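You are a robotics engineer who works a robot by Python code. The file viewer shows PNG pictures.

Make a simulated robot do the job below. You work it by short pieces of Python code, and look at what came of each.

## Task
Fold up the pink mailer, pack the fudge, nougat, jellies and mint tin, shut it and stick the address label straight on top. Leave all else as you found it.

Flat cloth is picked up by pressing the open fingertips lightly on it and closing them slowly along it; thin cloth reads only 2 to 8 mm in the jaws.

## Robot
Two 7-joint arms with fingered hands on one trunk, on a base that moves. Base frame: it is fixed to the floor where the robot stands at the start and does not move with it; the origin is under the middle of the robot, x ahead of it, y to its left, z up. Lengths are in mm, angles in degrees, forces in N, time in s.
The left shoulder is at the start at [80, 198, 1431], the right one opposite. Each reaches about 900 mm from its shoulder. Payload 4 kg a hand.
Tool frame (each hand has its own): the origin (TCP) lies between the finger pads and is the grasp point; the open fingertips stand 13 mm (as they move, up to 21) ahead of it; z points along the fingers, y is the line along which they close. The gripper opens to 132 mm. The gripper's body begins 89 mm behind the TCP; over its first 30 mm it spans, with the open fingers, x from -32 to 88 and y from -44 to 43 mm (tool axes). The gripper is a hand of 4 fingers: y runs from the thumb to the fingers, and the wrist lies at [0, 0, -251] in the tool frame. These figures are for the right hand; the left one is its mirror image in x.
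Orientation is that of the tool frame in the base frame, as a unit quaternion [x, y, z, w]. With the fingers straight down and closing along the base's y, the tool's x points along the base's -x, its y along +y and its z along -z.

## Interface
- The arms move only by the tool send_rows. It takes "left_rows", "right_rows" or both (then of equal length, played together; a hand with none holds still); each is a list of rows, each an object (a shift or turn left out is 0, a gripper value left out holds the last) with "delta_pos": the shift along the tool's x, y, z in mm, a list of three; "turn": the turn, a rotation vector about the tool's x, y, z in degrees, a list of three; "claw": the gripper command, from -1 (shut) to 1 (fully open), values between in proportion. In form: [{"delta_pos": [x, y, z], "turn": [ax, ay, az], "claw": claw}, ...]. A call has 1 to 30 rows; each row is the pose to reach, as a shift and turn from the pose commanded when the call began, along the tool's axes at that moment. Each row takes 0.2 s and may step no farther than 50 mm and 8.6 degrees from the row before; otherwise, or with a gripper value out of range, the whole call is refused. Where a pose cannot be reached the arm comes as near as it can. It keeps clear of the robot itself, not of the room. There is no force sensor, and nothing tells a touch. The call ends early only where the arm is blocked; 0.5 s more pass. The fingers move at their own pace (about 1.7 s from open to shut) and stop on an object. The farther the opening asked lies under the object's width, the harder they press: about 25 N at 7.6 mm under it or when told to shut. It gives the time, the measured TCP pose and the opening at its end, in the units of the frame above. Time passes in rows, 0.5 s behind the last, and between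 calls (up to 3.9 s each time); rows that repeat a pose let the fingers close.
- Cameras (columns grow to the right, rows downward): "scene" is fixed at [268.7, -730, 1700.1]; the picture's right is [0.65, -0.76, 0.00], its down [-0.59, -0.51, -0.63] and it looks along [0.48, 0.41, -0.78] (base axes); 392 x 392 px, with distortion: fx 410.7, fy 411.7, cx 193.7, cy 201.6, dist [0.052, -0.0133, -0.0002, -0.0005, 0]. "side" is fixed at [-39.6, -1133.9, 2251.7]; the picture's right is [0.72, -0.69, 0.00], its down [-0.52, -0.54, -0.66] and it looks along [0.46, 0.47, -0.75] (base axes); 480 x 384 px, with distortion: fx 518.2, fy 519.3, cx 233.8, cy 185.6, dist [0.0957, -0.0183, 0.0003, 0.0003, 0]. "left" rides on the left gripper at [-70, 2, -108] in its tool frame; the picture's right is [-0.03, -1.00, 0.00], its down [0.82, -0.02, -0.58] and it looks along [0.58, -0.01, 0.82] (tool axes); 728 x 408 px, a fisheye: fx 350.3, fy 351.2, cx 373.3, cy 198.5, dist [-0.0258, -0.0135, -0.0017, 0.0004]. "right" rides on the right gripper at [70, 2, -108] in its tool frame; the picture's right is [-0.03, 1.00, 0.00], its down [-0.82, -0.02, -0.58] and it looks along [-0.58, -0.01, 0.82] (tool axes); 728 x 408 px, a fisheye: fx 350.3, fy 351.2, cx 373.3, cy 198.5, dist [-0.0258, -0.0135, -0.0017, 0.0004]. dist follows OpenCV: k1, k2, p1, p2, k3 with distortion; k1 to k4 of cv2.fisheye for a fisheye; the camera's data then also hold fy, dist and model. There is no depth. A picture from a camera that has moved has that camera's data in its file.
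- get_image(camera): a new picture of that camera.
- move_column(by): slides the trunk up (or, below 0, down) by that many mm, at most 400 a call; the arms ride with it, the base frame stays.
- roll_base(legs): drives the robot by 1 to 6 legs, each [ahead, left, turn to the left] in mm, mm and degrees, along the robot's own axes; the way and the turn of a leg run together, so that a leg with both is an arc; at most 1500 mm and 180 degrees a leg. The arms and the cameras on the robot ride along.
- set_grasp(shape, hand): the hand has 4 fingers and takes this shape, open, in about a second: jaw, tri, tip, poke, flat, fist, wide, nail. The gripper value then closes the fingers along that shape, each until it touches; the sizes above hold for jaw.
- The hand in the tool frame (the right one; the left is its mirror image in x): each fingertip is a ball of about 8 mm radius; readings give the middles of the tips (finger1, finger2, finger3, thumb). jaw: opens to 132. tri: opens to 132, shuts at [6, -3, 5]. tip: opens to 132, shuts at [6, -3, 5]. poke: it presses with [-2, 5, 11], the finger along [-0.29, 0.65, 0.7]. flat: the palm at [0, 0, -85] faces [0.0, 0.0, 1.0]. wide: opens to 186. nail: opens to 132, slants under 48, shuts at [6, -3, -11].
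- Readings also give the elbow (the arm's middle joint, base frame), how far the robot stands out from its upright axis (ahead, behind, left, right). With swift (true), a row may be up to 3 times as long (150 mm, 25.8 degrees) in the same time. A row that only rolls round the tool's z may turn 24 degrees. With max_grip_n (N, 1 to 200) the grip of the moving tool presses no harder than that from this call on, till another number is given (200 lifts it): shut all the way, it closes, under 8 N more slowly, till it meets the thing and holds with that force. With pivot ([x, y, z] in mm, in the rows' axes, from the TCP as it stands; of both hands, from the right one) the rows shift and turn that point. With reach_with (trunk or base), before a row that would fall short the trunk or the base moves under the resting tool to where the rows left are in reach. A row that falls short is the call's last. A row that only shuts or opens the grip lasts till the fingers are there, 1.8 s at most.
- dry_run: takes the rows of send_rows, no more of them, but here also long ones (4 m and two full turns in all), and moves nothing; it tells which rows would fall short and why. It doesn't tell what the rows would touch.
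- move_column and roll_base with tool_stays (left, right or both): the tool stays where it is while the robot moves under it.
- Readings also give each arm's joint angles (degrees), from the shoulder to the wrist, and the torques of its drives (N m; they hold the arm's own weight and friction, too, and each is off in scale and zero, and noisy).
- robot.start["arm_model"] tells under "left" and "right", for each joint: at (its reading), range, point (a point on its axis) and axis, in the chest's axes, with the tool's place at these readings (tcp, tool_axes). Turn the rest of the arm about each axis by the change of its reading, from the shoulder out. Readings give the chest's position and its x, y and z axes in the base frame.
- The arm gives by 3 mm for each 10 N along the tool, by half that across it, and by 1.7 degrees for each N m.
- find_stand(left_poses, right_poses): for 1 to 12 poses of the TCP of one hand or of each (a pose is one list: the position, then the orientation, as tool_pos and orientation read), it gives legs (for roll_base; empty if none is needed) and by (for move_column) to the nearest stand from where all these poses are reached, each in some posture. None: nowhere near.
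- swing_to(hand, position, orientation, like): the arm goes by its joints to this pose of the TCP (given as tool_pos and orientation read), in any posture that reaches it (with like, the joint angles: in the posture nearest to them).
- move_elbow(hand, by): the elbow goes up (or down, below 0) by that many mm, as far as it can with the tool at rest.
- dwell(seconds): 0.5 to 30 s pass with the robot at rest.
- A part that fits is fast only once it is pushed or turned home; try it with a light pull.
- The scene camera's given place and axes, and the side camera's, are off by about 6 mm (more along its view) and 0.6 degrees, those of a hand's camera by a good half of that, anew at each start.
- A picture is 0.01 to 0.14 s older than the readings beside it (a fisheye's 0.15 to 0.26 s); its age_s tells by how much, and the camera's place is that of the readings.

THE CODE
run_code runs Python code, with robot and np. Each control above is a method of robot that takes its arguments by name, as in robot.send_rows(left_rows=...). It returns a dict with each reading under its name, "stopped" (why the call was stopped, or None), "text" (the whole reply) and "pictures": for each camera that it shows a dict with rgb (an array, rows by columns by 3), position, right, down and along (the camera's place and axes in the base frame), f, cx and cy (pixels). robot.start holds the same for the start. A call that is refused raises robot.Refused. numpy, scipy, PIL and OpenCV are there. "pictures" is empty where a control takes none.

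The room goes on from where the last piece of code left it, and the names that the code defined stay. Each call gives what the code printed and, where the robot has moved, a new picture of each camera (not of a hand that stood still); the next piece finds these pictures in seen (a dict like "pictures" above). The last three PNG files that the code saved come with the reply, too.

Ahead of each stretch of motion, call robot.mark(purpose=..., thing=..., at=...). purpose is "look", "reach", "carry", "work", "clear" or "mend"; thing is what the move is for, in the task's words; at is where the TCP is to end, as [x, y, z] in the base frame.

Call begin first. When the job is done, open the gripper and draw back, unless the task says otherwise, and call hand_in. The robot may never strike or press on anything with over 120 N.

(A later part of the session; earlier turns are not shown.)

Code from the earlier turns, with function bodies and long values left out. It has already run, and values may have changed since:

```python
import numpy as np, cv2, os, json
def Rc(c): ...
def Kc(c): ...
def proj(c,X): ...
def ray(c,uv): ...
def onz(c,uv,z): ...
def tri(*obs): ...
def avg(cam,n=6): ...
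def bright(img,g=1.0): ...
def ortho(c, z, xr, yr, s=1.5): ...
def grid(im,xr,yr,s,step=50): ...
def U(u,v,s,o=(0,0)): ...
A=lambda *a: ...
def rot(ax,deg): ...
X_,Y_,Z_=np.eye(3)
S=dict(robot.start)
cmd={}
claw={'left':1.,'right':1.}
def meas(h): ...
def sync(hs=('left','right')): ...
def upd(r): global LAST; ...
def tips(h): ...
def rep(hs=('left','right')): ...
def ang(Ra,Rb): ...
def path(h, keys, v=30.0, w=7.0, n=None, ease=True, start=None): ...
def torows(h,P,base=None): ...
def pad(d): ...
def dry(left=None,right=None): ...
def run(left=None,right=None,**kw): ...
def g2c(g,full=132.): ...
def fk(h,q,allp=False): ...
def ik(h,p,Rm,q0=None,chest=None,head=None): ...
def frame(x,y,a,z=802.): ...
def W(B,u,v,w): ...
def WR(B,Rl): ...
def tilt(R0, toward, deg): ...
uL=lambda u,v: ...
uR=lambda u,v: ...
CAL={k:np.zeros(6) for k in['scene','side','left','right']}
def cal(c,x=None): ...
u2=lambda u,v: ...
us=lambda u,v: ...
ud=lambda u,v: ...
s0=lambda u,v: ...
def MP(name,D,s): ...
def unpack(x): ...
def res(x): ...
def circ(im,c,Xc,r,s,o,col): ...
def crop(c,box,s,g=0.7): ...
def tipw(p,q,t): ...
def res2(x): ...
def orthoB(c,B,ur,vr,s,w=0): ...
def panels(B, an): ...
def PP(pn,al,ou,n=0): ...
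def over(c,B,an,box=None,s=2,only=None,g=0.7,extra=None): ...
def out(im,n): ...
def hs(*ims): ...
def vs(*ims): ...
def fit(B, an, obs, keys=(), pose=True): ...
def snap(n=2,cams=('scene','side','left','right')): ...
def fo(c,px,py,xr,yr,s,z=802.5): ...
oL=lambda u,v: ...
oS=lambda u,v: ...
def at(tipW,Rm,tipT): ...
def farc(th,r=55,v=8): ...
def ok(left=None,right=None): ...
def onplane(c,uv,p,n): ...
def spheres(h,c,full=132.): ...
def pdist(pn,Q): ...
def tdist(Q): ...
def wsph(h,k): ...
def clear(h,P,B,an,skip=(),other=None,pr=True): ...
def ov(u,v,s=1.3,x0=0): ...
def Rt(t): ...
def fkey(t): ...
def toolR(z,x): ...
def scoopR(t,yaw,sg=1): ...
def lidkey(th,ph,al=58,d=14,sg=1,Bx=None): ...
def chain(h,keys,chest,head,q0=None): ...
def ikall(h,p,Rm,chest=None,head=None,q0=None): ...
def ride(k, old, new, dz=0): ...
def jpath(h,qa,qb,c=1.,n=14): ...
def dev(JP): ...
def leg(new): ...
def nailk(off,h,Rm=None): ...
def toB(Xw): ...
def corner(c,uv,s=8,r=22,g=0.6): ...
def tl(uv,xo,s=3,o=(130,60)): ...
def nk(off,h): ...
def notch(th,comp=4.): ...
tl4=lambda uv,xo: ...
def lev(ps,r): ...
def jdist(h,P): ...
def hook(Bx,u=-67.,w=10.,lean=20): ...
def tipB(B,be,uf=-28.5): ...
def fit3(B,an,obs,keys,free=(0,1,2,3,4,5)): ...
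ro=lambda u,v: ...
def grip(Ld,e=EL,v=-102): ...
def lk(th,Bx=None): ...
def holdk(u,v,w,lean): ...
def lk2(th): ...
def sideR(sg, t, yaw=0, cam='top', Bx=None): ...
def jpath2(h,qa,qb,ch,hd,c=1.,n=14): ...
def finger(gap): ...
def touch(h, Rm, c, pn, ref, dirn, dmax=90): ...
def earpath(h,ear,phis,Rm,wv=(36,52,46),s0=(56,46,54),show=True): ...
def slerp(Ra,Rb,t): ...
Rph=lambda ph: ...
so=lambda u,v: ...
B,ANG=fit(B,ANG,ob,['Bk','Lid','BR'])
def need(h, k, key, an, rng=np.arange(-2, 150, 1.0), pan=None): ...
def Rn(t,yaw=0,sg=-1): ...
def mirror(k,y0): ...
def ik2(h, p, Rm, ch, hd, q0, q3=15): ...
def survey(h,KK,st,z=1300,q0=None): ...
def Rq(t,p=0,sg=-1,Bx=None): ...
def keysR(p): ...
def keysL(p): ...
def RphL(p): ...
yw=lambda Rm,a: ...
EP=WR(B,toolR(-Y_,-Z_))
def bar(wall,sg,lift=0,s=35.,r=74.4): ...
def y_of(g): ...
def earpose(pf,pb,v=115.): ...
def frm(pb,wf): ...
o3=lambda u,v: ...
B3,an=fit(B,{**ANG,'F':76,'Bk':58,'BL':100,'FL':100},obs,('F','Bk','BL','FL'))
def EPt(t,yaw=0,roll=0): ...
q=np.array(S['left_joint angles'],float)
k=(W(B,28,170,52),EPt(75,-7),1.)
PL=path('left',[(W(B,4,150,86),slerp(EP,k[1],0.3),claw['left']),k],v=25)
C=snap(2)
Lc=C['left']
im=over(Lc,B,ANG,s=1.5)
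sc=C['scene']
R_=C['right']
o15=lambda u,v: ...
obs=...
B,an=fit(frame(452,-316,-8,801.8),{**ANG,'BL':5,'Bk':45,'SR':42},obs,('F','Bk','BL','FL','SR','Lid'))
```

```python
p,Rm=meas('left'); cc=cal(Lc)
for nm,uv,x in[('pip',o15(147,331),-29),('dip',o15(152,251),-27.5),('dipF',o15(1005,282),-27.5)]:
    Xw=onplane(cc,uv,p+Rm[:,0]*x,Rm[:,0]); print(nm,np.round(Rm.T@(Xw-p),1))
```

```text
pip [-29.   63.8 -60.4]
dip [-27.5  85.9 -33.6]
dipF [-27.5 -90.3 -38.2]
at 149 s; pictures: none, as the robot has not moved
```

```python
FULL={'left':186.,'right':132.}
def finger(gap):
    G=[0,60,132,160,186]; ty=gap/2+8; tip=A(ty,np.interp(gap,G,[5,5,5,-3,-12]))
    dip=A(ty+np.interp(gap,G,[10,4,-2,-8,-13]),np.interp(gap,G,[-16,-16,-19,-27,-36])); pip=A(np.interp(gap,G,[33,56,61,62.5,64]),np.interp(gap,G,[-45,-45,-51,-56,-60])); m=A(33,-98); o=[]
    for a,b,n,r0,r1 in[(tip,dip,5,8,9),(dip,pip,6,9.5,10.5),(pip,m,7,11,12)]:
        for t in np.arange(n)/n: o.append((*(a+(b-a)*t),r0+(r1-r0)*t))
    return o
def wsph(h,k):
    s=spheres(h,k[2],FULL[h]); return k[0]+s[:,:3]@k[1].T,s[:,3]
def bytip(tipB_,Rm,c=1.,side=1):
    # pose that puts the upper back (side=1) or front (side=-1) fingertip of the left hand at tipB_
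    g=(c+1)*93; f=finger(g)[0]; return (at(W(B,*tipB_),Rm,(-18,side*f[0],f[1])),Rm,c)
Ry=EPt(76,-6.5); R0=EPt(76,0)
print(np.round(toB(tips('left')[0])),Ry[:,1])
KV=[bytip((104,205,68),cmd['left'][1]),bytip((135,203,54),Ry),bytip((150,165,47),Ry),bytip((148,118,46),Ry),bytip((138,109,46),Ry),bytip((115,109,46.5),Ry),bytip((97,109,47),Ry),bytip((97,109,47),R0),bytip((102,107,47),R0)]
PV=path('left',KV,v=16,w=3.5)
def show(P,an0):
  for k in P:
    nb=need('left',k,'Bk',an0,np.arange(40,100,1.),('Bk',)); nf=need('left',k,'F',an0,np.arange(60,100,1.),('F',))
    an={**an0,'Bk':max(nb[0] if nb else 0,an0['Bk']),'F':max(nf[0] if nf else 0,an0['F'])}
    Q,r_=wsph('left',k); pn=panels(B,an); d={n:round((pdist(pn[n],Q)-r_).min()) for n in('BL','FL','DL','SL','IL')}
    f=finger((k[2]+1)*93)[0]
    print(np.round(toB(k[0])),'front tip',np.round(toB(k[0]+k[1]@A(-18,-f[0],f[1]))),nb and (nb[0],nb[2],nb[3]),nf and (nf[0],nf[2],nf[3]),d,'tab',round((tdist(Q)-r_).min()))
show(PV,{**ANG,'BL':52,'Lid':-2}); print(ok(left=PV))
```

```text
[102. 176.  72.] [ 1.  -0.2  0. ]
[  2. 175.  52.] front tip [-99. 183.  72.] None None {'BL': 25, 'FL': 57, 'DL': 46, 'SL': 35, 'IL': 36} tab 28
[  1. 186.  51.] front tip [-99. 195.  71.] None None {'BL': 34, 'FL': 68, 'DL': 54, 'SL': 37, 'IL': 35} tab 26
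[  2. 198.  48.] front tip [-99. 207.  69.] None None {'BL': 45, 'FL': 79, 'DL': 62, 'SL': 40, 'IL': 33} tab 24
[ 11. 202.  43.] front tip [-90. 214.  64.] None None {'BL': 51, 'FL': 85, 'DL': 58, 'SL': 38, 'IL': 25} tab 18
[ 28. 206.  37.] front tip [-72. 222.  57.] None None {'BL': 61, 'FL': 90, 'DL': 51, 'SL': 39, 'IL': 14} tab 11
[ 36. 206.  32.] front tip [-63. 225.  53.] None None {'BL': 64, 'FL': 91, 'DL': 48, 'SL': 39, 'IL': 10} tab 6
[ 43. 194.  29.] front tip [-57. 212.  49.] None None {'BL': 59, 'FL': 78, 'DL': 37, 'SL': 26, 'IL': 7} tab 2
[ 48. 176.  27.] front tip [-52. 194.  47.] None None {'BL': 49, 'FL': 60, 'DL': 25, 'SL': 10, 'IL': 4} tab 0
[ 50. 161.  26.] front tip [-50. 179.  47.] None None {'BL': 39, 'FL': 45, 'DL': 17, 'SL': 4, 'IL': 5} tab 0
[ 50. 145.  26.] front tip [-50. 163.  46.] None None {'BL': 27, 'FL': 29, 'DL': 11, 'SL': 3, 'IL': 0} tab -1
[ 49. 130.  26.] front tip [-51. 149.  46.] None None {'BL': 18, 'FL': 15, 'DL': 6, 'SL': 3, 'IL': -4} tab -1
[ 44. 118.  26.] front tip [-56. 136.  46.] None None {'BL': 9, 'FL': 4, 'DL': 0, 'SL': 3, 'IL': -4} tab -1
[ 31. 113.  26.] front tip [-69. 131.  46.] (np.float64(51.0), 118, 70) None {'BL': -1, 'FL': 1, 'DL': 1, 'SL': 3, 'IL': -4} tab -1
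[ 16. 113.  26.] front tip [-84. 132.  46.] (np.float64(63.0), 119, 60) None {'BL': 0, 'FL': 4, 'DL': 9, 'SL': 5, 'IL': -3} tab -1
[ -1. 113.  27.] front tip [-101.  132.   47.] (np.float64(79.0), 119, 52) None {'BL': -1, 'FL': 8, 'DL': 16, 'SL': 9, 'IL': -3} tab 0
[ -5. 111.  27.] front tip [-105.  126.   47.] (np.float64(82.0), 120, 51) None {'BL': -1, 'FL': 5, 'DL': 17, 'SL': 10, 'IL': -3} tab 0
[ -4. 105.  27.] front tip [-105.  114.   47.] (np.float64(84.0), 119, 51) (np.float64(72.0), 119, 54) {'BL': 0, 'FL': 0, 'DL': 17, 'SL': 9, 'IL': -3} tab 0
[ -2. 101.  27.] front tip [-103.  108.   47.] (np.float64(83.0), 122, 52) (np.float64(78.0), 122, 53) {'BL': -1, 'FL': 0, 'DL': 17, 'SL': 10, 'IL': -3} tab 0
[  1. 100.  27.] front tip [-100.  107.   47.] (np.float64(80.0), 121, 53) (np.float64(82.0), 121, 52) {'BL': -1, 'FL': 0, 'DL': 15, 'SL': 10, 'IL': -3} tab 0
left hand would fall short: row 5, 6, 7, 8, 9, 10, 11, 12, 13 (row 5: the arm is stretched; short by 15.0 mm and 2.0 degrees; another posture of the arm reaches the last pose; with reach_with the robot looks for a place from which the rows are in reach)
at 149 s; pictures: scene, side
```

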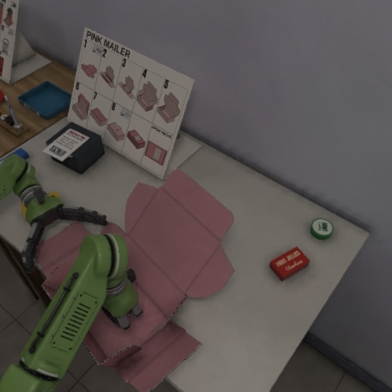

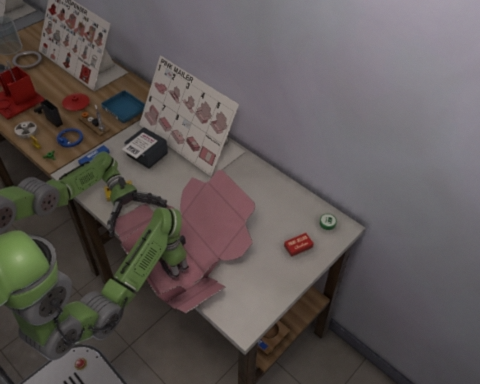

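```python
Ry=EPt(71,-6.5); R0=EPt(71,0); Rp_=EPt(72,5)
KV=[bytip((102,194,69),EPt(74,2)),bytip((128,190,57),Rp_),bytip((146,155,47),Rp_),bytip((146,122,46),EPt(71,0)),bytip((134,109,46),EPt(71,-4)),bytip((115,109,47),Ry),bytip((96,109,48),Ry),bytip((96,109,48),R0),bytip((102,108,48),R0)]
PV=path('left',KV,v=16,w=3.5)
show(PV,{**ANG,'BL':52,'Lid':-2}); print(ok(left=PV))
```

```text
[  2. 175.  51.] front tip [-99. 182.  72.] None None {'BL': 26, 'FL': 55, 'DL': 47, 'SL': 35, 'IL': 36} tab 28
[  1. 184.  49.] front tip [-100.  187.   70.] None None {'BL': 35, 'FL': 60, 'DL': 55, 'SL': 34, 'IL': 34} tab 27
[  9. 182.  44.] front tip [-92. 183.  64.] None None {'BL': 41, 'FL': 55, 'DL': 51, 'SL': 25, 'IL': 27} tab 23
[ 26. 177.  37.] front tip [-75. 175.  58.] None None {'BL': 48, 'FL': 44, 'DL': 41, 'SL': 16, 'IL': 18} tab 19
[ 34. 168.  33.] front tip [-67. 165.  53.] None None {'BL': 47, 'FL': 33, 'DL': 32, 'SL': 11, 'IL': 16} tab 14
[ 42. 154.  28.] front tip [-59. 151.  49.] None None {'BL': 42, 'FL': 19, 'DL': 22, 'SL': 7, 'IL': 14} tab 10
[ 46. 140.  26.] front tip [-55. 137.  47.] None None {'BL': 34, 'FL': 4, 'DL': 15, 'SL': 5, 'IL': 6} tab 8
[ 46. 123.  25.] front tip [-55. 125.  46.] None None {'BL': 18, 'FL': -7, 'DL': 5, 'SL': 4, 'IL': 7} tab 7
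[ 42. 114.  25.] front tip [-59. 122.  46.] None None {'BL': 7, 'FL': -9, 'DL': -2, 'SL': 4, 'IL': 7} tab 7
[ 30. 111.  25.] front tip [-70. 124.  46.] (np.float64(53.0), 118, 69) (np.float64(99.0), 124, 46) {'BL': 0, 'FL': -2, 'DL': 2, 'SL': 4, 'IL': 7} tab 7
[ 15. 115.  26.] front tip [-85. 132.  47.] (np.float64(64.0), 119, 61) None {'BL': 0, 'FL': 4, 'DL': 9, 'SL': 6, 'IL': 8} tab 8
[ -2. 115.  27.] front tip [-102.  132.   48.] (np.float64(81.0), 119, 53) None {'BL': 0, 'FL': 8, 'DL': 15, 'SL': 13, 'IL': 9} tab 9
[ -6. 113.  27.] front tip [-106.  126.   48.] (np.float64(84.0), 120, 52) None {'BL': 0, 'FL': 6, 'DL': 15, 'SL': 14, 'IL': 9} tab 9
[ -5. 106.  27.] front tip [-106.  114.   48.] (np.float64(85.0), 118, 52) (np.float64(72.0), 123, 56) {'BL': -1, 'FL': 0, 'DL': 15, 'SL': 13, 'IL': 9} tab 9
[ -3. 103.  27.] front tip [-104.  108.   48.] (np.float64(83.0), 122, 54) (np.float64(78.0), 122, 56) {'BL': -1, 'FL': 0, 'DL': 14, 'SL': 14, 'IL': 9} tab 9
[  1. 103.  27.] front tip [-100.  108.   48.] (np.float64(80.0), 122, 55) (np.float64(82.0), 122, 54) {'BL': -1, 'FL': 0, 'DL': 13, 'SL': 14, 'IL': 9} tab 9
every row is in reach
at 149 s; pictures: scene, side
```

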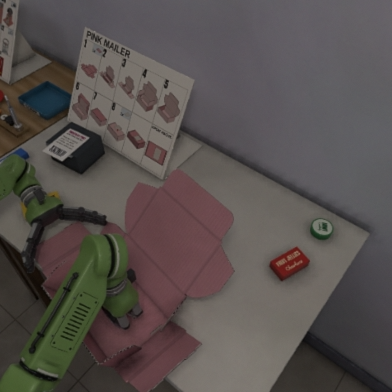

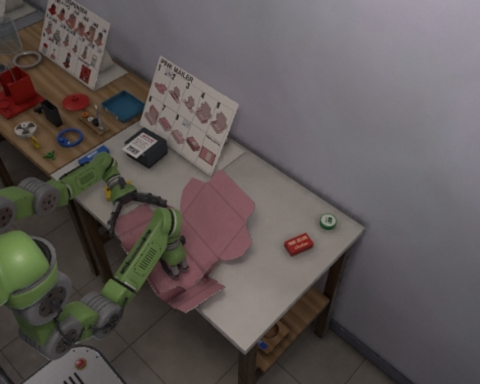

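```python
robot.mark(purpose='mend',thing="pink mailer's front and back walls",at=[float(x) for x in PV[-1][0]])
r=run(left=PV[:6]); print(r); rep()
ANG.update(BL=52,Lid=-2)
C=snap(2); Lc=C['left']
out(over(Lc,B,ANG,s=1.5),'b.png')
out(hs(over(C['scene'],B,ANG,(0,120,260,392),s=3),over(C['side'],B,ANG,(70,130,290,344),s=3)),'a.png')
out(over(C['right'],B,ANG,s=1.3),'c.png')
```

```text
True
left p [ 521.7 -167.2  830. ] err [ 1.7  0.1 -0.2] rot err [-0.1  0.2  0.1] gap 183.6 wide q [  14.3   25.6   17.    28.5  110.1 -122.9   19.5] tq [0.65, 12.92, 6.81, 3.74, 0.98, 0.29, 0.08]
   tips(tool) [[-18.1, 101.0, -12.1], [18.8, 100.9, -12.2], [17.6, -101.1, -12.0], [-19.5, -99.6, -14.1]]
right p [ 454.7 -353.2  816.3] err [ 3.1 -0.8  6.5] rot err [-0.1 -0.3 -0.2] gap 0.1 jaw q [ -12.9   -3.7   35.4   78.1   54.5 -141.   -21.1] tq [0.25, 3.2, 3.45, 2.0, 0.56, 0.3, -0.14]
   tips(tool) [[17.7, 4.6, 4.3], [-18.1, 4.1, 4.6], [-17.5, -5.4, 4.0], [18.7, -4.8, 4.1]]
clock 150.8 base [-24.4, -245.6, -0.4] chest [-22.1, -243.8, 1290.2]
at 151 s; pictures: scene, left, side, b.png, a.png, c.png
```

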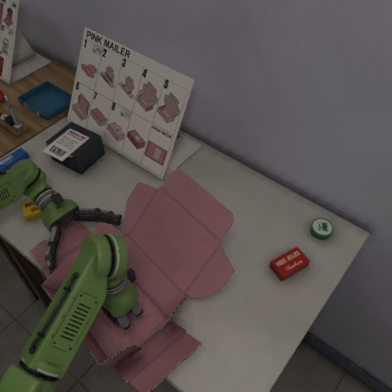

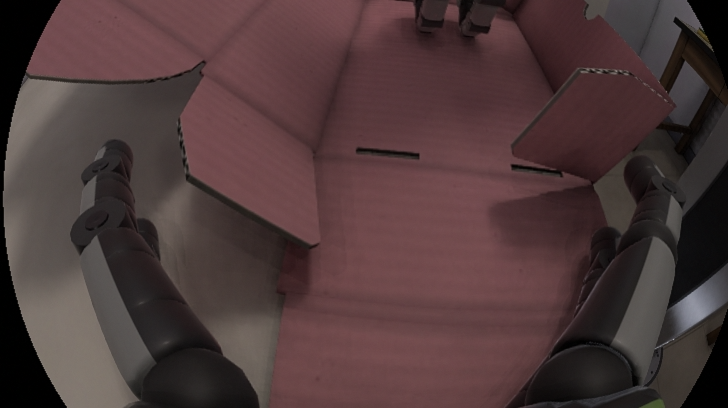

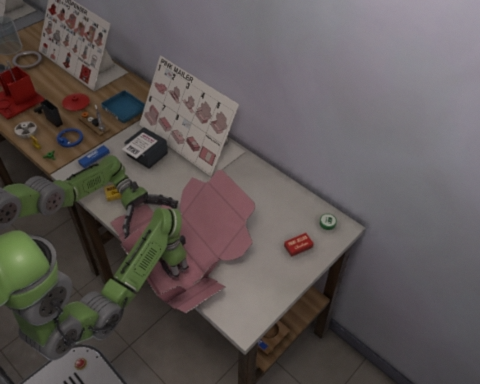

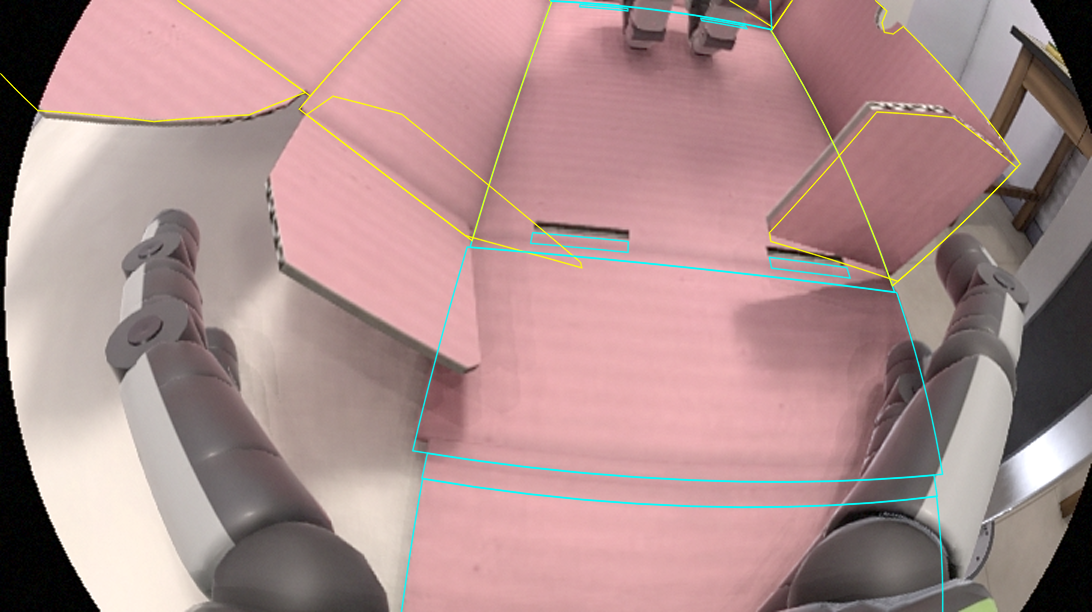

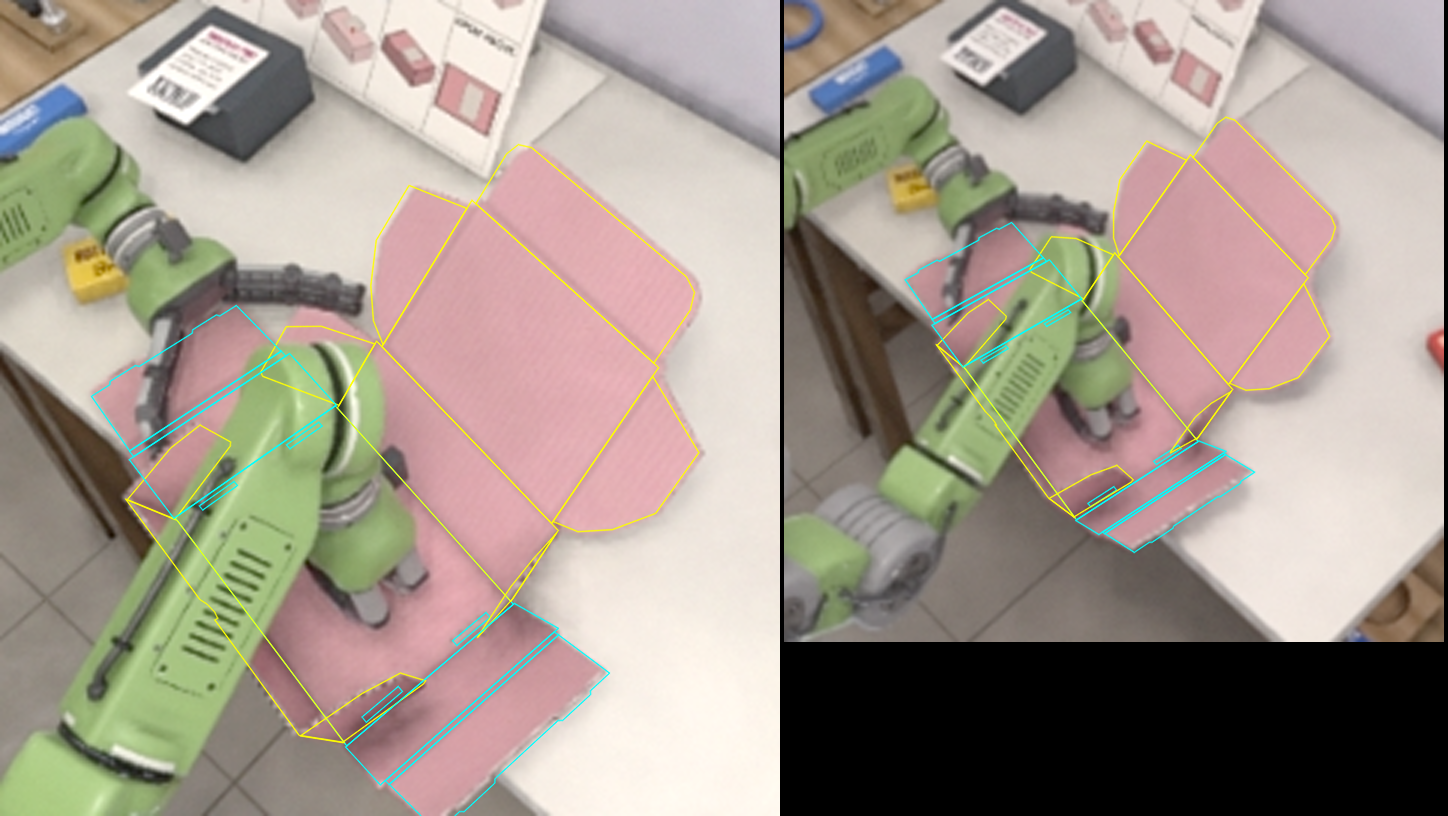

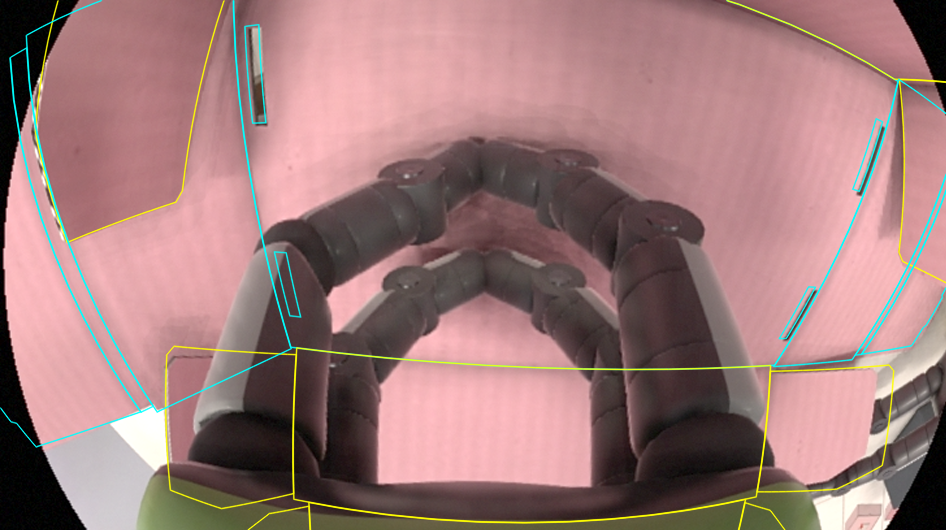

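```python
obs=[(Lc,o15(535,226),'base',111.5,57),(Lc,o15(628,235),'base',111.5,25),(Lc,o15(767,252),'base',111.5,-25),(Lc,o15(845,262),'base',111.5,-57),(Lc,o15(418,441),'SL',77.5,71),
(Lc,o15(472,368),'BL',6,72),(Lc,o15(284,262),'BL',53,72),(Lc,o15(272,180),'BL',65,47),(Lc,o15(870,104),'FL',53,72),(Lc,o15(767,219),'FL',6,72),(Lc,o15(1012,157),'F',115,70.5),(Lc,o15(40,115),'DL',121,61.5)]
B3,an=fit(B,{**ANG,'BL':22},obs,('F','Bk','BL','FL','Lid'))
ANG['BL']=an['BL']; ANG['Lid']=-5
def contact(h,k,an,name):
    Q,r_=wsph(h,k); pn=panels(B,an)[name]; d=pdist(pn,Q)-r_; i=d.argmin(); q=Q[i]-pn[0]
    al,ou=q@pn[1],q@pn[2]; poly=np.array(pn[4],float)
    if cv2.pointPolygonTest(poly.astype(np.float32),(float(al),float(ou)),False)<0:
        best=None
        for a,b in zip(poly,np.roll(poly,-1,0)):
            t=np.clip((A(al,ou)-a)@(b-a)/((b-a)@(b-a)),0,1); c=a+t*(b-a)
            if best is None or np.linalg.norm(c-A(al,ou))<np.linalg.norm(best-A(al,ou)): best=c
        al,ou=best
    P=PP(pn,al,ou,-1.3); n=P-Q[i]; n/=np.linalg.norm(n)
    return d[i],n,(round(al),round(ou)),n@pn[3]
def simV(P):
    an=dict(ANG)
    for k in P:
        nb=need('left',k,'Bk',an,np.arange(40,100,1.),('Bk',)); an['Bk']=max(an['Bk'],nb[0]) if nb else an['Bk']
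        cs=[]
        while an['BL']<135:
            d,n,ct,c=contact('left',k,an,'BL')
            if d>-0.8 or ct[1]<8: break
            cs.append(round(float(c),1)); an['BL']+=2
        print(np.round(toB(k[0])),'Bk',round(an['Bk']),'BL',round(an['BL']),ct,round(d,1),cs)
simV(PV[5:])
```

```text
fit [ 457.5 -319.5   -7.4] {'F': 70.5, 'Bk': 43.5, 'BL': 22.7, 'FL': 79.2, 'Lid': -16.0} res [ 1.2  1.   1.2  0.4  4.3  1.5  1.   2.   1.8  0.9  2.5 40.1]
[ 42. 154.  28.] Bk 47 BL 23 (53, 72) 16.4 []
[ 46. 140.  26.] Bk 47 BL 23 (53, 72) 6.9 []
[ 46. 123.  25.] Bk 47 BL 27 (53, 71) -0.7 [0.5, 0.4]
[ 42. 114.  25.] Bk 47 BL 39 (64, 49) 0.8 [0.6, 0.6, 0.8, 0.9, 0.9, 0.9]
[ 30. 111.  25.] Bk 53 BL 43 (68, 0) -0.4 [1.0, 1.0]
[ 15. 115.  26.] Bk 64 BL 43 (61, 0) -0.3 []
[ -2. 115.  27.] Bk 81 BL 43 (53, 0) -0.3 []
[ -6. 113.  27.] Bk 84 BL 43 (52, 0) -0.5 []
[ -5. 106.  27.] Bk 85 BL 47 (54, 0) -0.5 [1.0, 1.0]
[ -3. 103.  27.] Bk 85 BL 47 (62, 42) 0.3 []
[  1. 103.  27.] Bk 85 BL 47 (62, 39) 2.7 []
at 151 s; pictures: none, as the robot has not moved
```

```python
T=tips('left')
out(hs(over(C['right'],B,ANG,(590,270,728,408),s=5,extra=T,only=['BL','SL']),over(C['scene'],B,ANG,(30,195,140,285),s=7,extra=T,only=['BL','SL','IL'])),'a.png')
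out(over(Lc,B,ANG,s=1.5,extra=list(T)+list(tips('right')),only=['base']),'b.png')
print(CAL)
```

```text
{'scene': array([ 0.2, -0. , -0.3, -2.5, -1.8, -5.6]), 'side': array([ 0.1, -0.3, -0.4, -1.2, -4.9, -1.6]), 'left': array([-1. ,  0.2, -0. , -1.3,  0.3,  4.8]), 'right': array([ 0. ,  0.3, -0. ,  1.9,  2.5, -3.1])}
at 151 s; pictures: a.png, b.png
```

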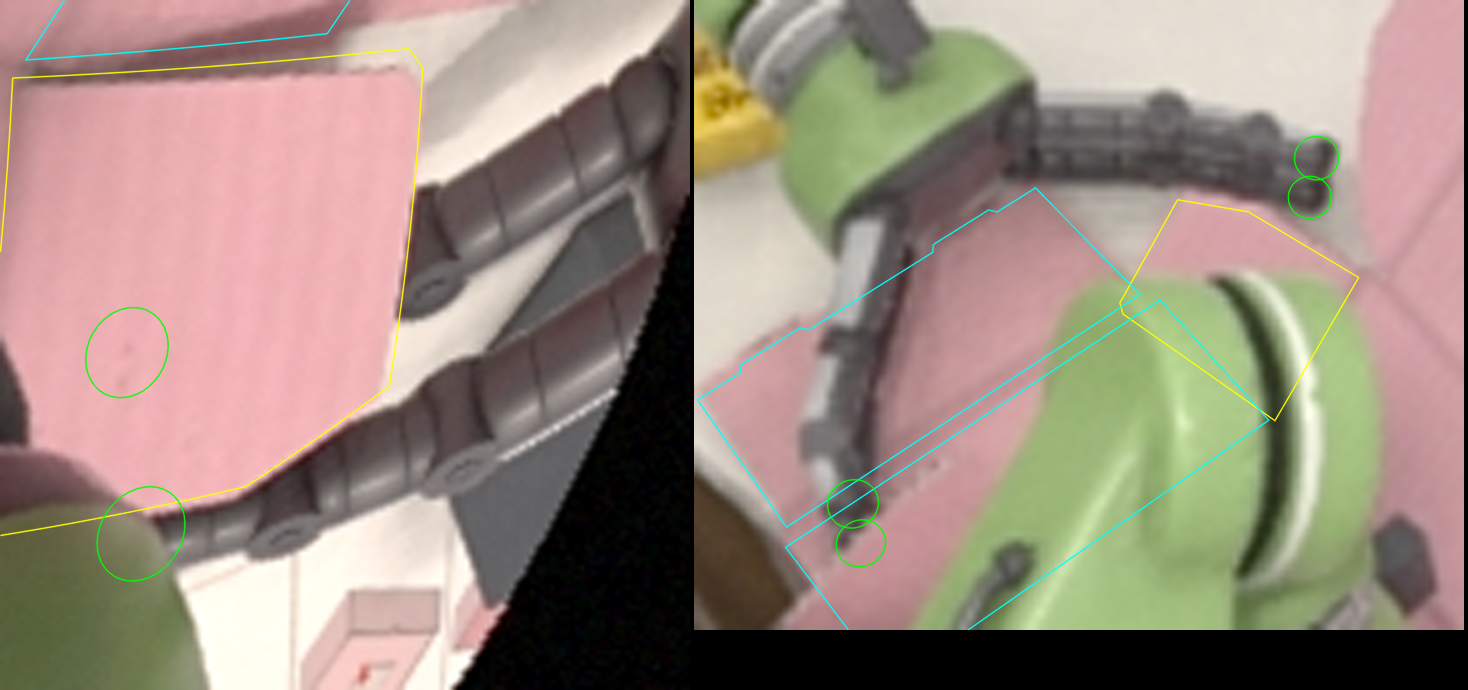

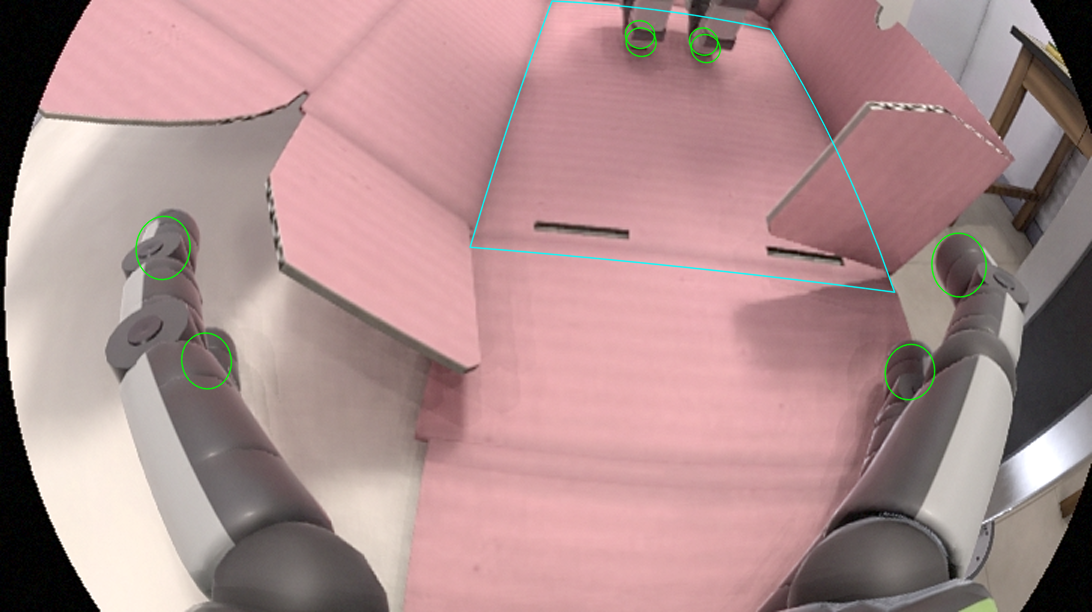

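```python
KV=[bytip((146,121,46.5),EPt(71,0)),bytip((134,107,46.5),EPt(71,-4)),bytip((115,107,47),Ry),bytip((96,107,48),Ry)]
PV=path('left',KV,v=14,w=3.5); print(len(PV),ok(left=PV))
robot.mark(purpose='mend',thing="pink mailer's front and back walls",at=[float(x) for x in PV[-1][0]])
r=run(left=PV); print(r); rep()
ANG.update(BL=45,Bk=84,Lid=0)
C=snap(2); Lc=C['left']
out(over(Lc,B,ANG,s=1.5),'b.png')
out(hs(over(C['scene'],B,ANG,(0,120,260,392),s=3),over(C['side'],B,ANG,(70,130,290,344),s=3)),'a.png')
out(over(C['right'],B,ANG,s=1.3),'c.png')
```

```text
8 every row is in reach
True
left p [ 470.4 -201.5  828.8] err [ 2.3  0.4 -0.1] rot err [-0.1 -0.3  0.5] gap 184.2 wide q [   9.5   18.2   25.3   30.   113.1 -132.6   24.5] tq [0.47, 11.87, 6.49, 2.7, 0.93, -0.04, 0.0]
   tips(tool) [[-17.6, 103.6, -13.0], [18.8, 100.9, -12.2], [17.6, -101.1, -12.0], [-19.5, -99.6, -14.1]]
right p [ 454.5 -353.2  816.3] err [ 2.9 -0.8  6.5] rot err [-0.2 -0.2 -0.2] gap 0.1 jaw q [ -12.9   -3.7   35.4   78.    54.5 -141.   -21.2] tq [0.06, 3.49, 3.96, 2.07, 0.51, 0.33, -0.06]
   tips(tool) [[17.7, 4.6, 4.3], [-18.1, 4.1, 4.6], [-17.5, -5.4, 4.0], [18.7, -4.8, 4.1]]
clock 152.7 base [-24.3, -245.6, -0.4] chest [-22.3, -243.6, 1290.2]
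at 153 s; pictures: scene, left, side, b.png, a.png, c.png
```

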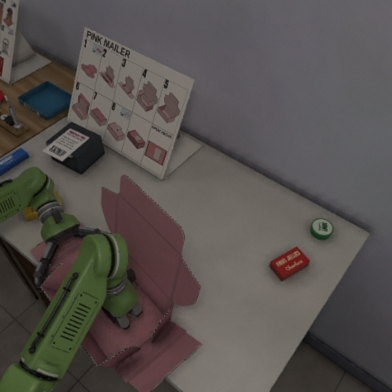

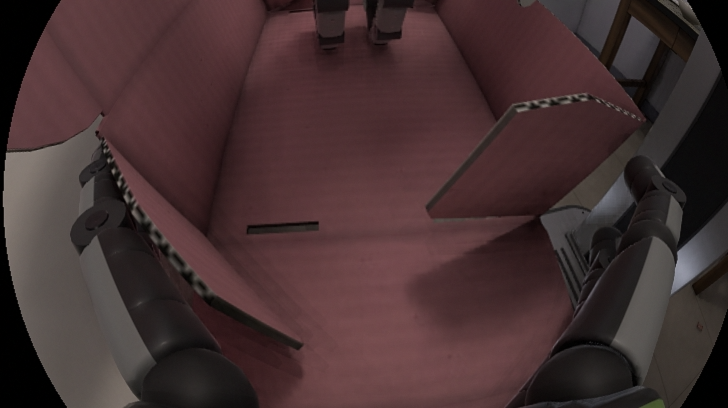

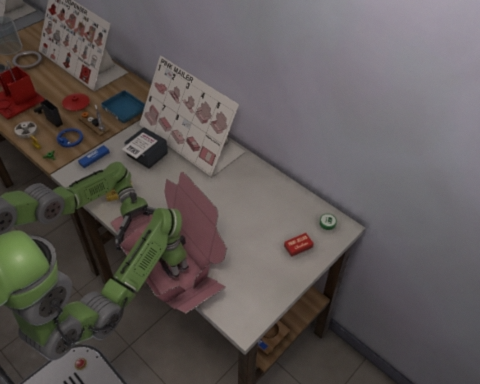

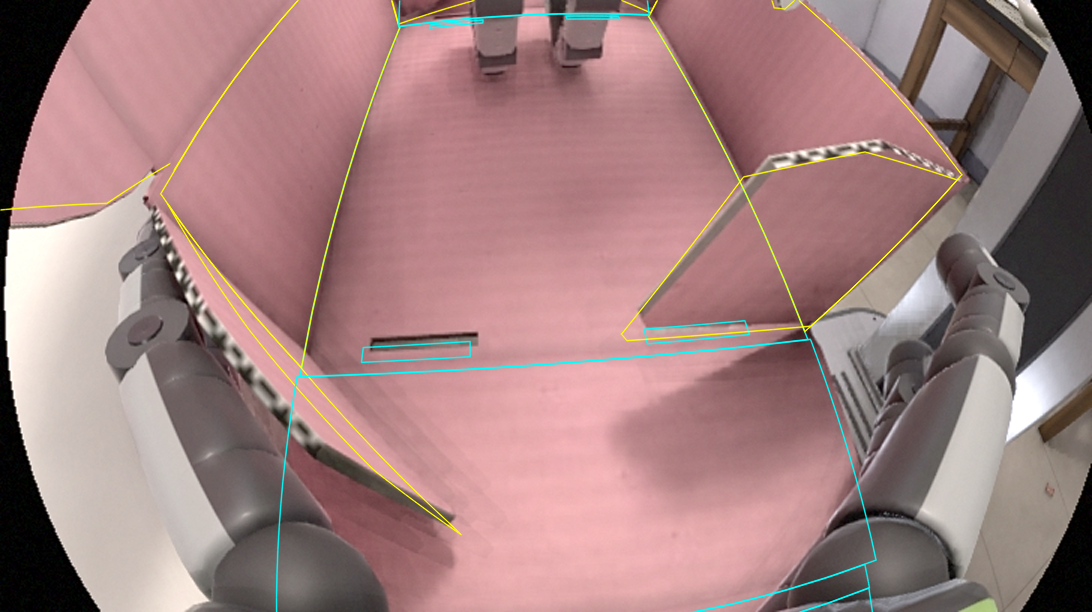

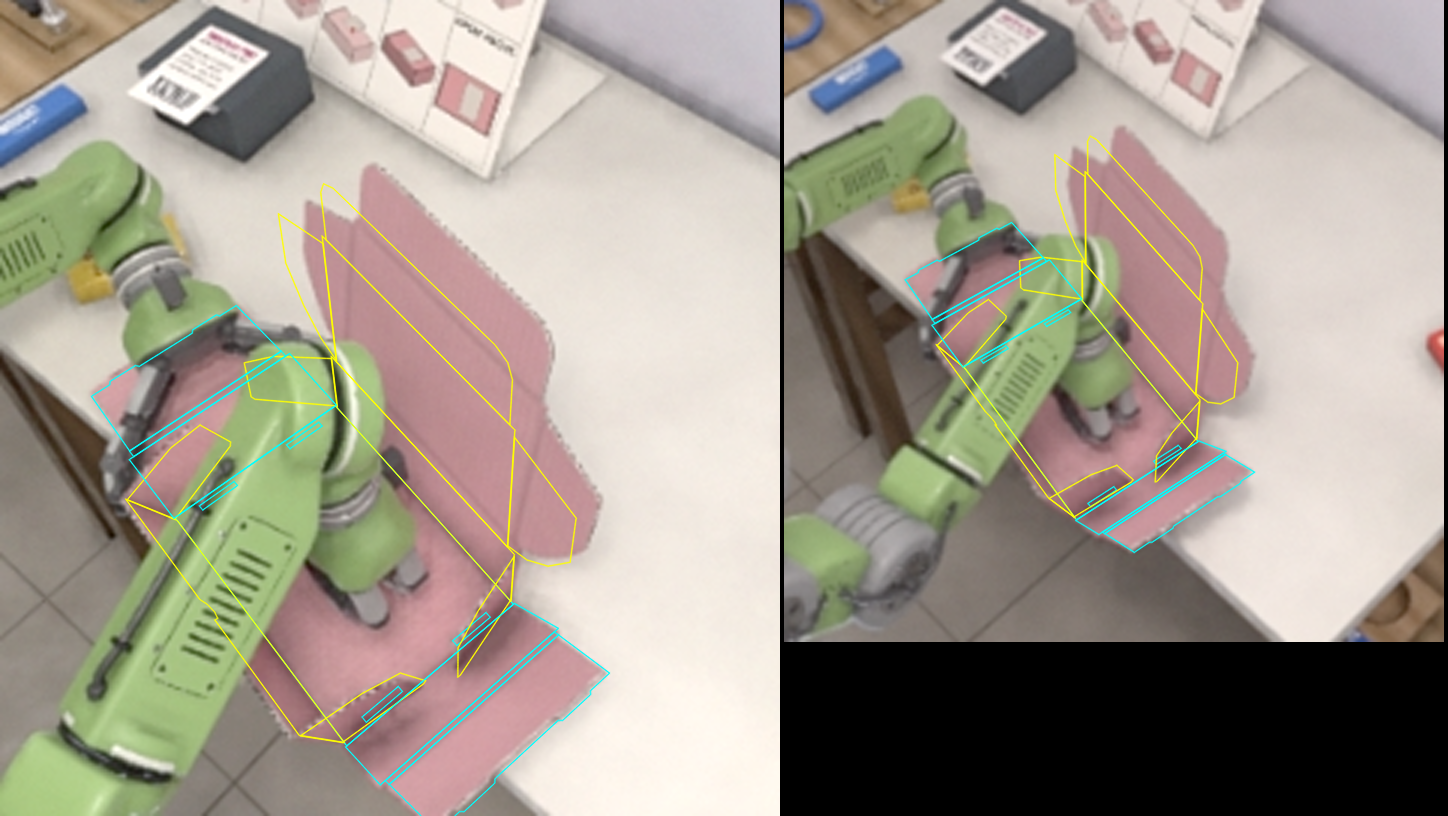

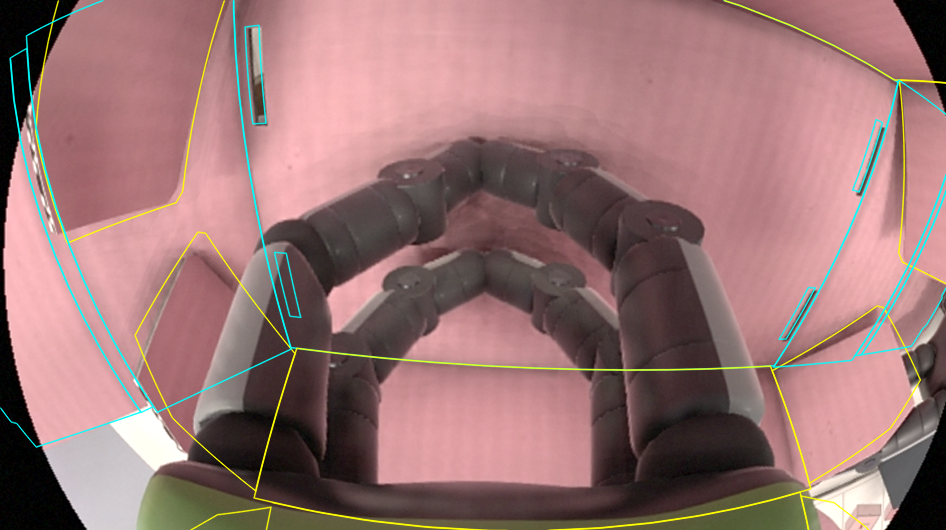

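```python
obs=[(Lc,o15(371,344),'base',111.5,57),(Lc,o15(478,338),'base',111.5,25),(Lc,o15(452,518),'BL',6,72),(Lc,o15(320,447),'BL',53,72),(Lc,o15(775,156),'FL',53,72),(Lc,o15(882,141),'FL',65,47),(Lc,o15(639,313),'FL',6,72),(Lc,o15(966,179),'F',115,70.5),(Lc,o15(152,200),'Bk',115,71.5),(Lc,o15(810,326),'F',115,0),
(R_:=C['right'],ov(53,232),'FR',53,72),(R_,ov(191,250),'BR',6,72),(R_,ov(254,28),'base',-111.5,-57),(R_,ov(261,125),'base',-111.5,-25),(R_,ov(882,127),'base',111.5,-57),(R_,ov(860,194),'base',111.5,-25),(R_,ov(814,290),'base',111.5,25),(R_,ov(785,340),'base',111.5,57),
(C['scene'],U(293,738,3,(0,120)),'F',-115,70.5),(C['scene'],U(602,497,3,(0,120)),'DR',121,61.5),(C['scene'],U(305,200,3,(0,120)),'DL',121,61.5),(C['scene'],U(605,673,3,(0,120)),'IR',71,69)]
B3,an=fit(B,{**ANG,'F':66,'Bk':80},obs,('F','Bk','BL','FL','Lid','BR','FR','SR'))
B=B3; ANG.update(an)
print([np.round(toB(t),1) for t in tips('left')])
out(over(Lc,B,ANG,s=1.5,extra=tips('left')),'b.png')
```

```text
fit [ 457.6 -315.6   -7.4] {'F': 66.5, 'Bk': 76.9, 'BL': 45.5, 'FL': 79.9, 'Lid': -0.1, 'BR': 74.3, 'FR': 79.7, 'SR': 43.4} res [6.7 6.2 3.  0.2 1.2 2.3 2.8 1.6 7.6 3.4 0.6 0.7 4.8 4.2 7.7 6.  4.1 3.2 1.6 0.8 0.7 1.6]
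[array([101.7, 110.1,  48.4]), array([100.4, 121.4,  13.7]), array([-100.5,  142.7,   13.7]), array([-100.3,  132.6,   49.5])]
at 153 s; pictures: b.png
```

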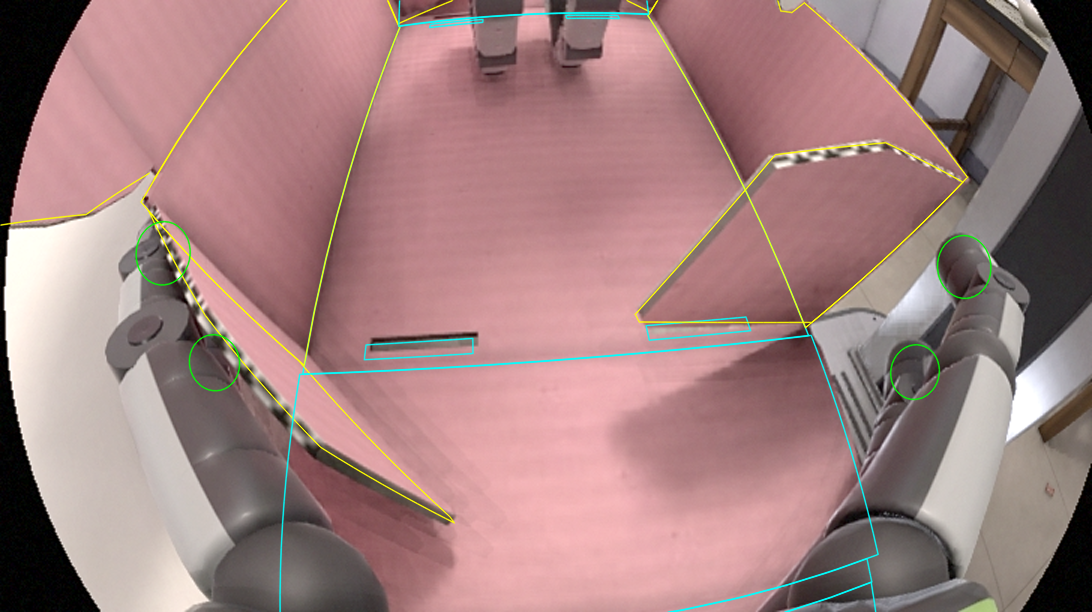

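```python
Ra_=EPt(71,-6,-2.3); Rb_=EPt(71,0.5,-2.3); R0=EPt(71,0)
KV=[bytip((90,107,48),Ra_),bytip((90,107,48),Rb_),bytip((100,106,48),R0)]
PV=path('left',KV,v=6,w=2); show(PV,{**ANG,'Bk':70}); print(ok(left=PV))
robot.mark(purpose='mend',thing="pink mailer's front and back walls",at=[float(x) for x in PV[-1][0]])
r=run(left=PV); print(r); rep()
ANG.update(Bk=78,F=80)
C=snap(2); Lc=C['left']
out(over(Lc,B,ANG,s=1.5),'b.png')
out(hs(over(C['scene'],B,ANG,(0,120,260,392),s=3),over(C['side'],B,ANG,(70,130,290,344),s=3)),'a.png')
out(over(C['right'],B,ANG,s=1.3),'c.png')
```

```text
[ -6. 114.  26.] front tip [-106.  131.   46.] (np.float64(86.0), 117, 52) None {'BL': 0, 'FL': 7, 'DL': 15, 'SL': 12, 'IL': 8} tab 8
[-10. 112.  23.] front tip [-111.  128.   40.] (np.float64(91.0), 117, 50) None {'BL': -1, 'FL': 10, 'DL': 16, 'SL': 9, 'IL': 5} tab 8
[-10. 109.  23.] front tip [-112.  123.   40.] (np.float64(92.0), 117, 51) None {'BL': -1, 'FL': 7, 'DL': 15, 'SL': 9, 'IL': 5} tab 8
[-10. 105.  23.] front tip [-112.  115.   40.] (np.float64(93.0), 121, 52) (np.float64(62.0), 119, 52) {'BL': -1, 'FL': 3, 'DL': 15, 'SL': 10, 'IL': 5} tab 8
[-10. 102.  23.] front tip [-112.  108.   40.] (np.float64(94.0), 120, 52) (np.float64(68.0), 121, 52) {'BL': -1, 'FL': 0, 'DL': 15, 'SL': 10, 'IL': 5} tab 8
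[ -9. 100.  24.] front tip [-110.  105.   42.] (np.float64(93.0), 120, 51) (np.float64(71.0), 119, 53) {'BL': -1, 'FL': 0, 'DL': 15, 'SL': 10, 'IL': 6} tab 8
[ -3. 100.  26.] front tip [-104.  106.   46.] (np.float64(86.0), 120, 53) (np.float64(79.0), 119, 54) {'BL': -2, 'FL': 0, 'DL': 14, 'SL': 13, 'IL': 8} tab 8
[ -1. 101.  27.] front tip [-102.  106.   48.] (np.float64(83.0), 120, 54) (np.float64(81.0), 120, 55) {'BL': -3, 'FL': 0, 'DL': 13, 'SL': 14, 'IL': 9} tab 9
every row is in reach
True
left p [ 471.3 -215.8  829.4] err [ 1.8 -0.   0.5] rot err [-0.1  0.1  0.3] gap 185.2 wide q [   8.9    9.    30.    37.5  111.2 -124.6   25.6] tq [0.34, 11.44, 6.92, 3.04, 1.34, 0.1, 0.09]
   tips(tool) [[-18.0, 102.3, -13.1], [18.8, 100.9, -12.2], [17.6, -101.1, -12.0], [-18.1, -101.9, -15.3]]
right p [ 454.5 -353.2  816.3] err [ 2.9 -0.8  6.5] rot err [-0.2 -0.2 -0.2] gap 0.1 jaw q [ -12.9   -3.7   35.4   78.    54.5 -141.   -21.2] tq [0.06, 3.53, 3.83, 2.13, 0.58, 0.45, -0.08]
   tips(tool) [[17.7, 4.6, 4.3], [-18.1, 4.1, 4.6], [-17.5, -5.4, 4.0], [18.7, -4.8, 4.1]]
clock 154.8 base [-24.4, -245.6, -0.4] chest [-22.4, -243.5, 1290.2]
at 155 s; pictures: scene, left, side, b.png, a.png, c.png
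```

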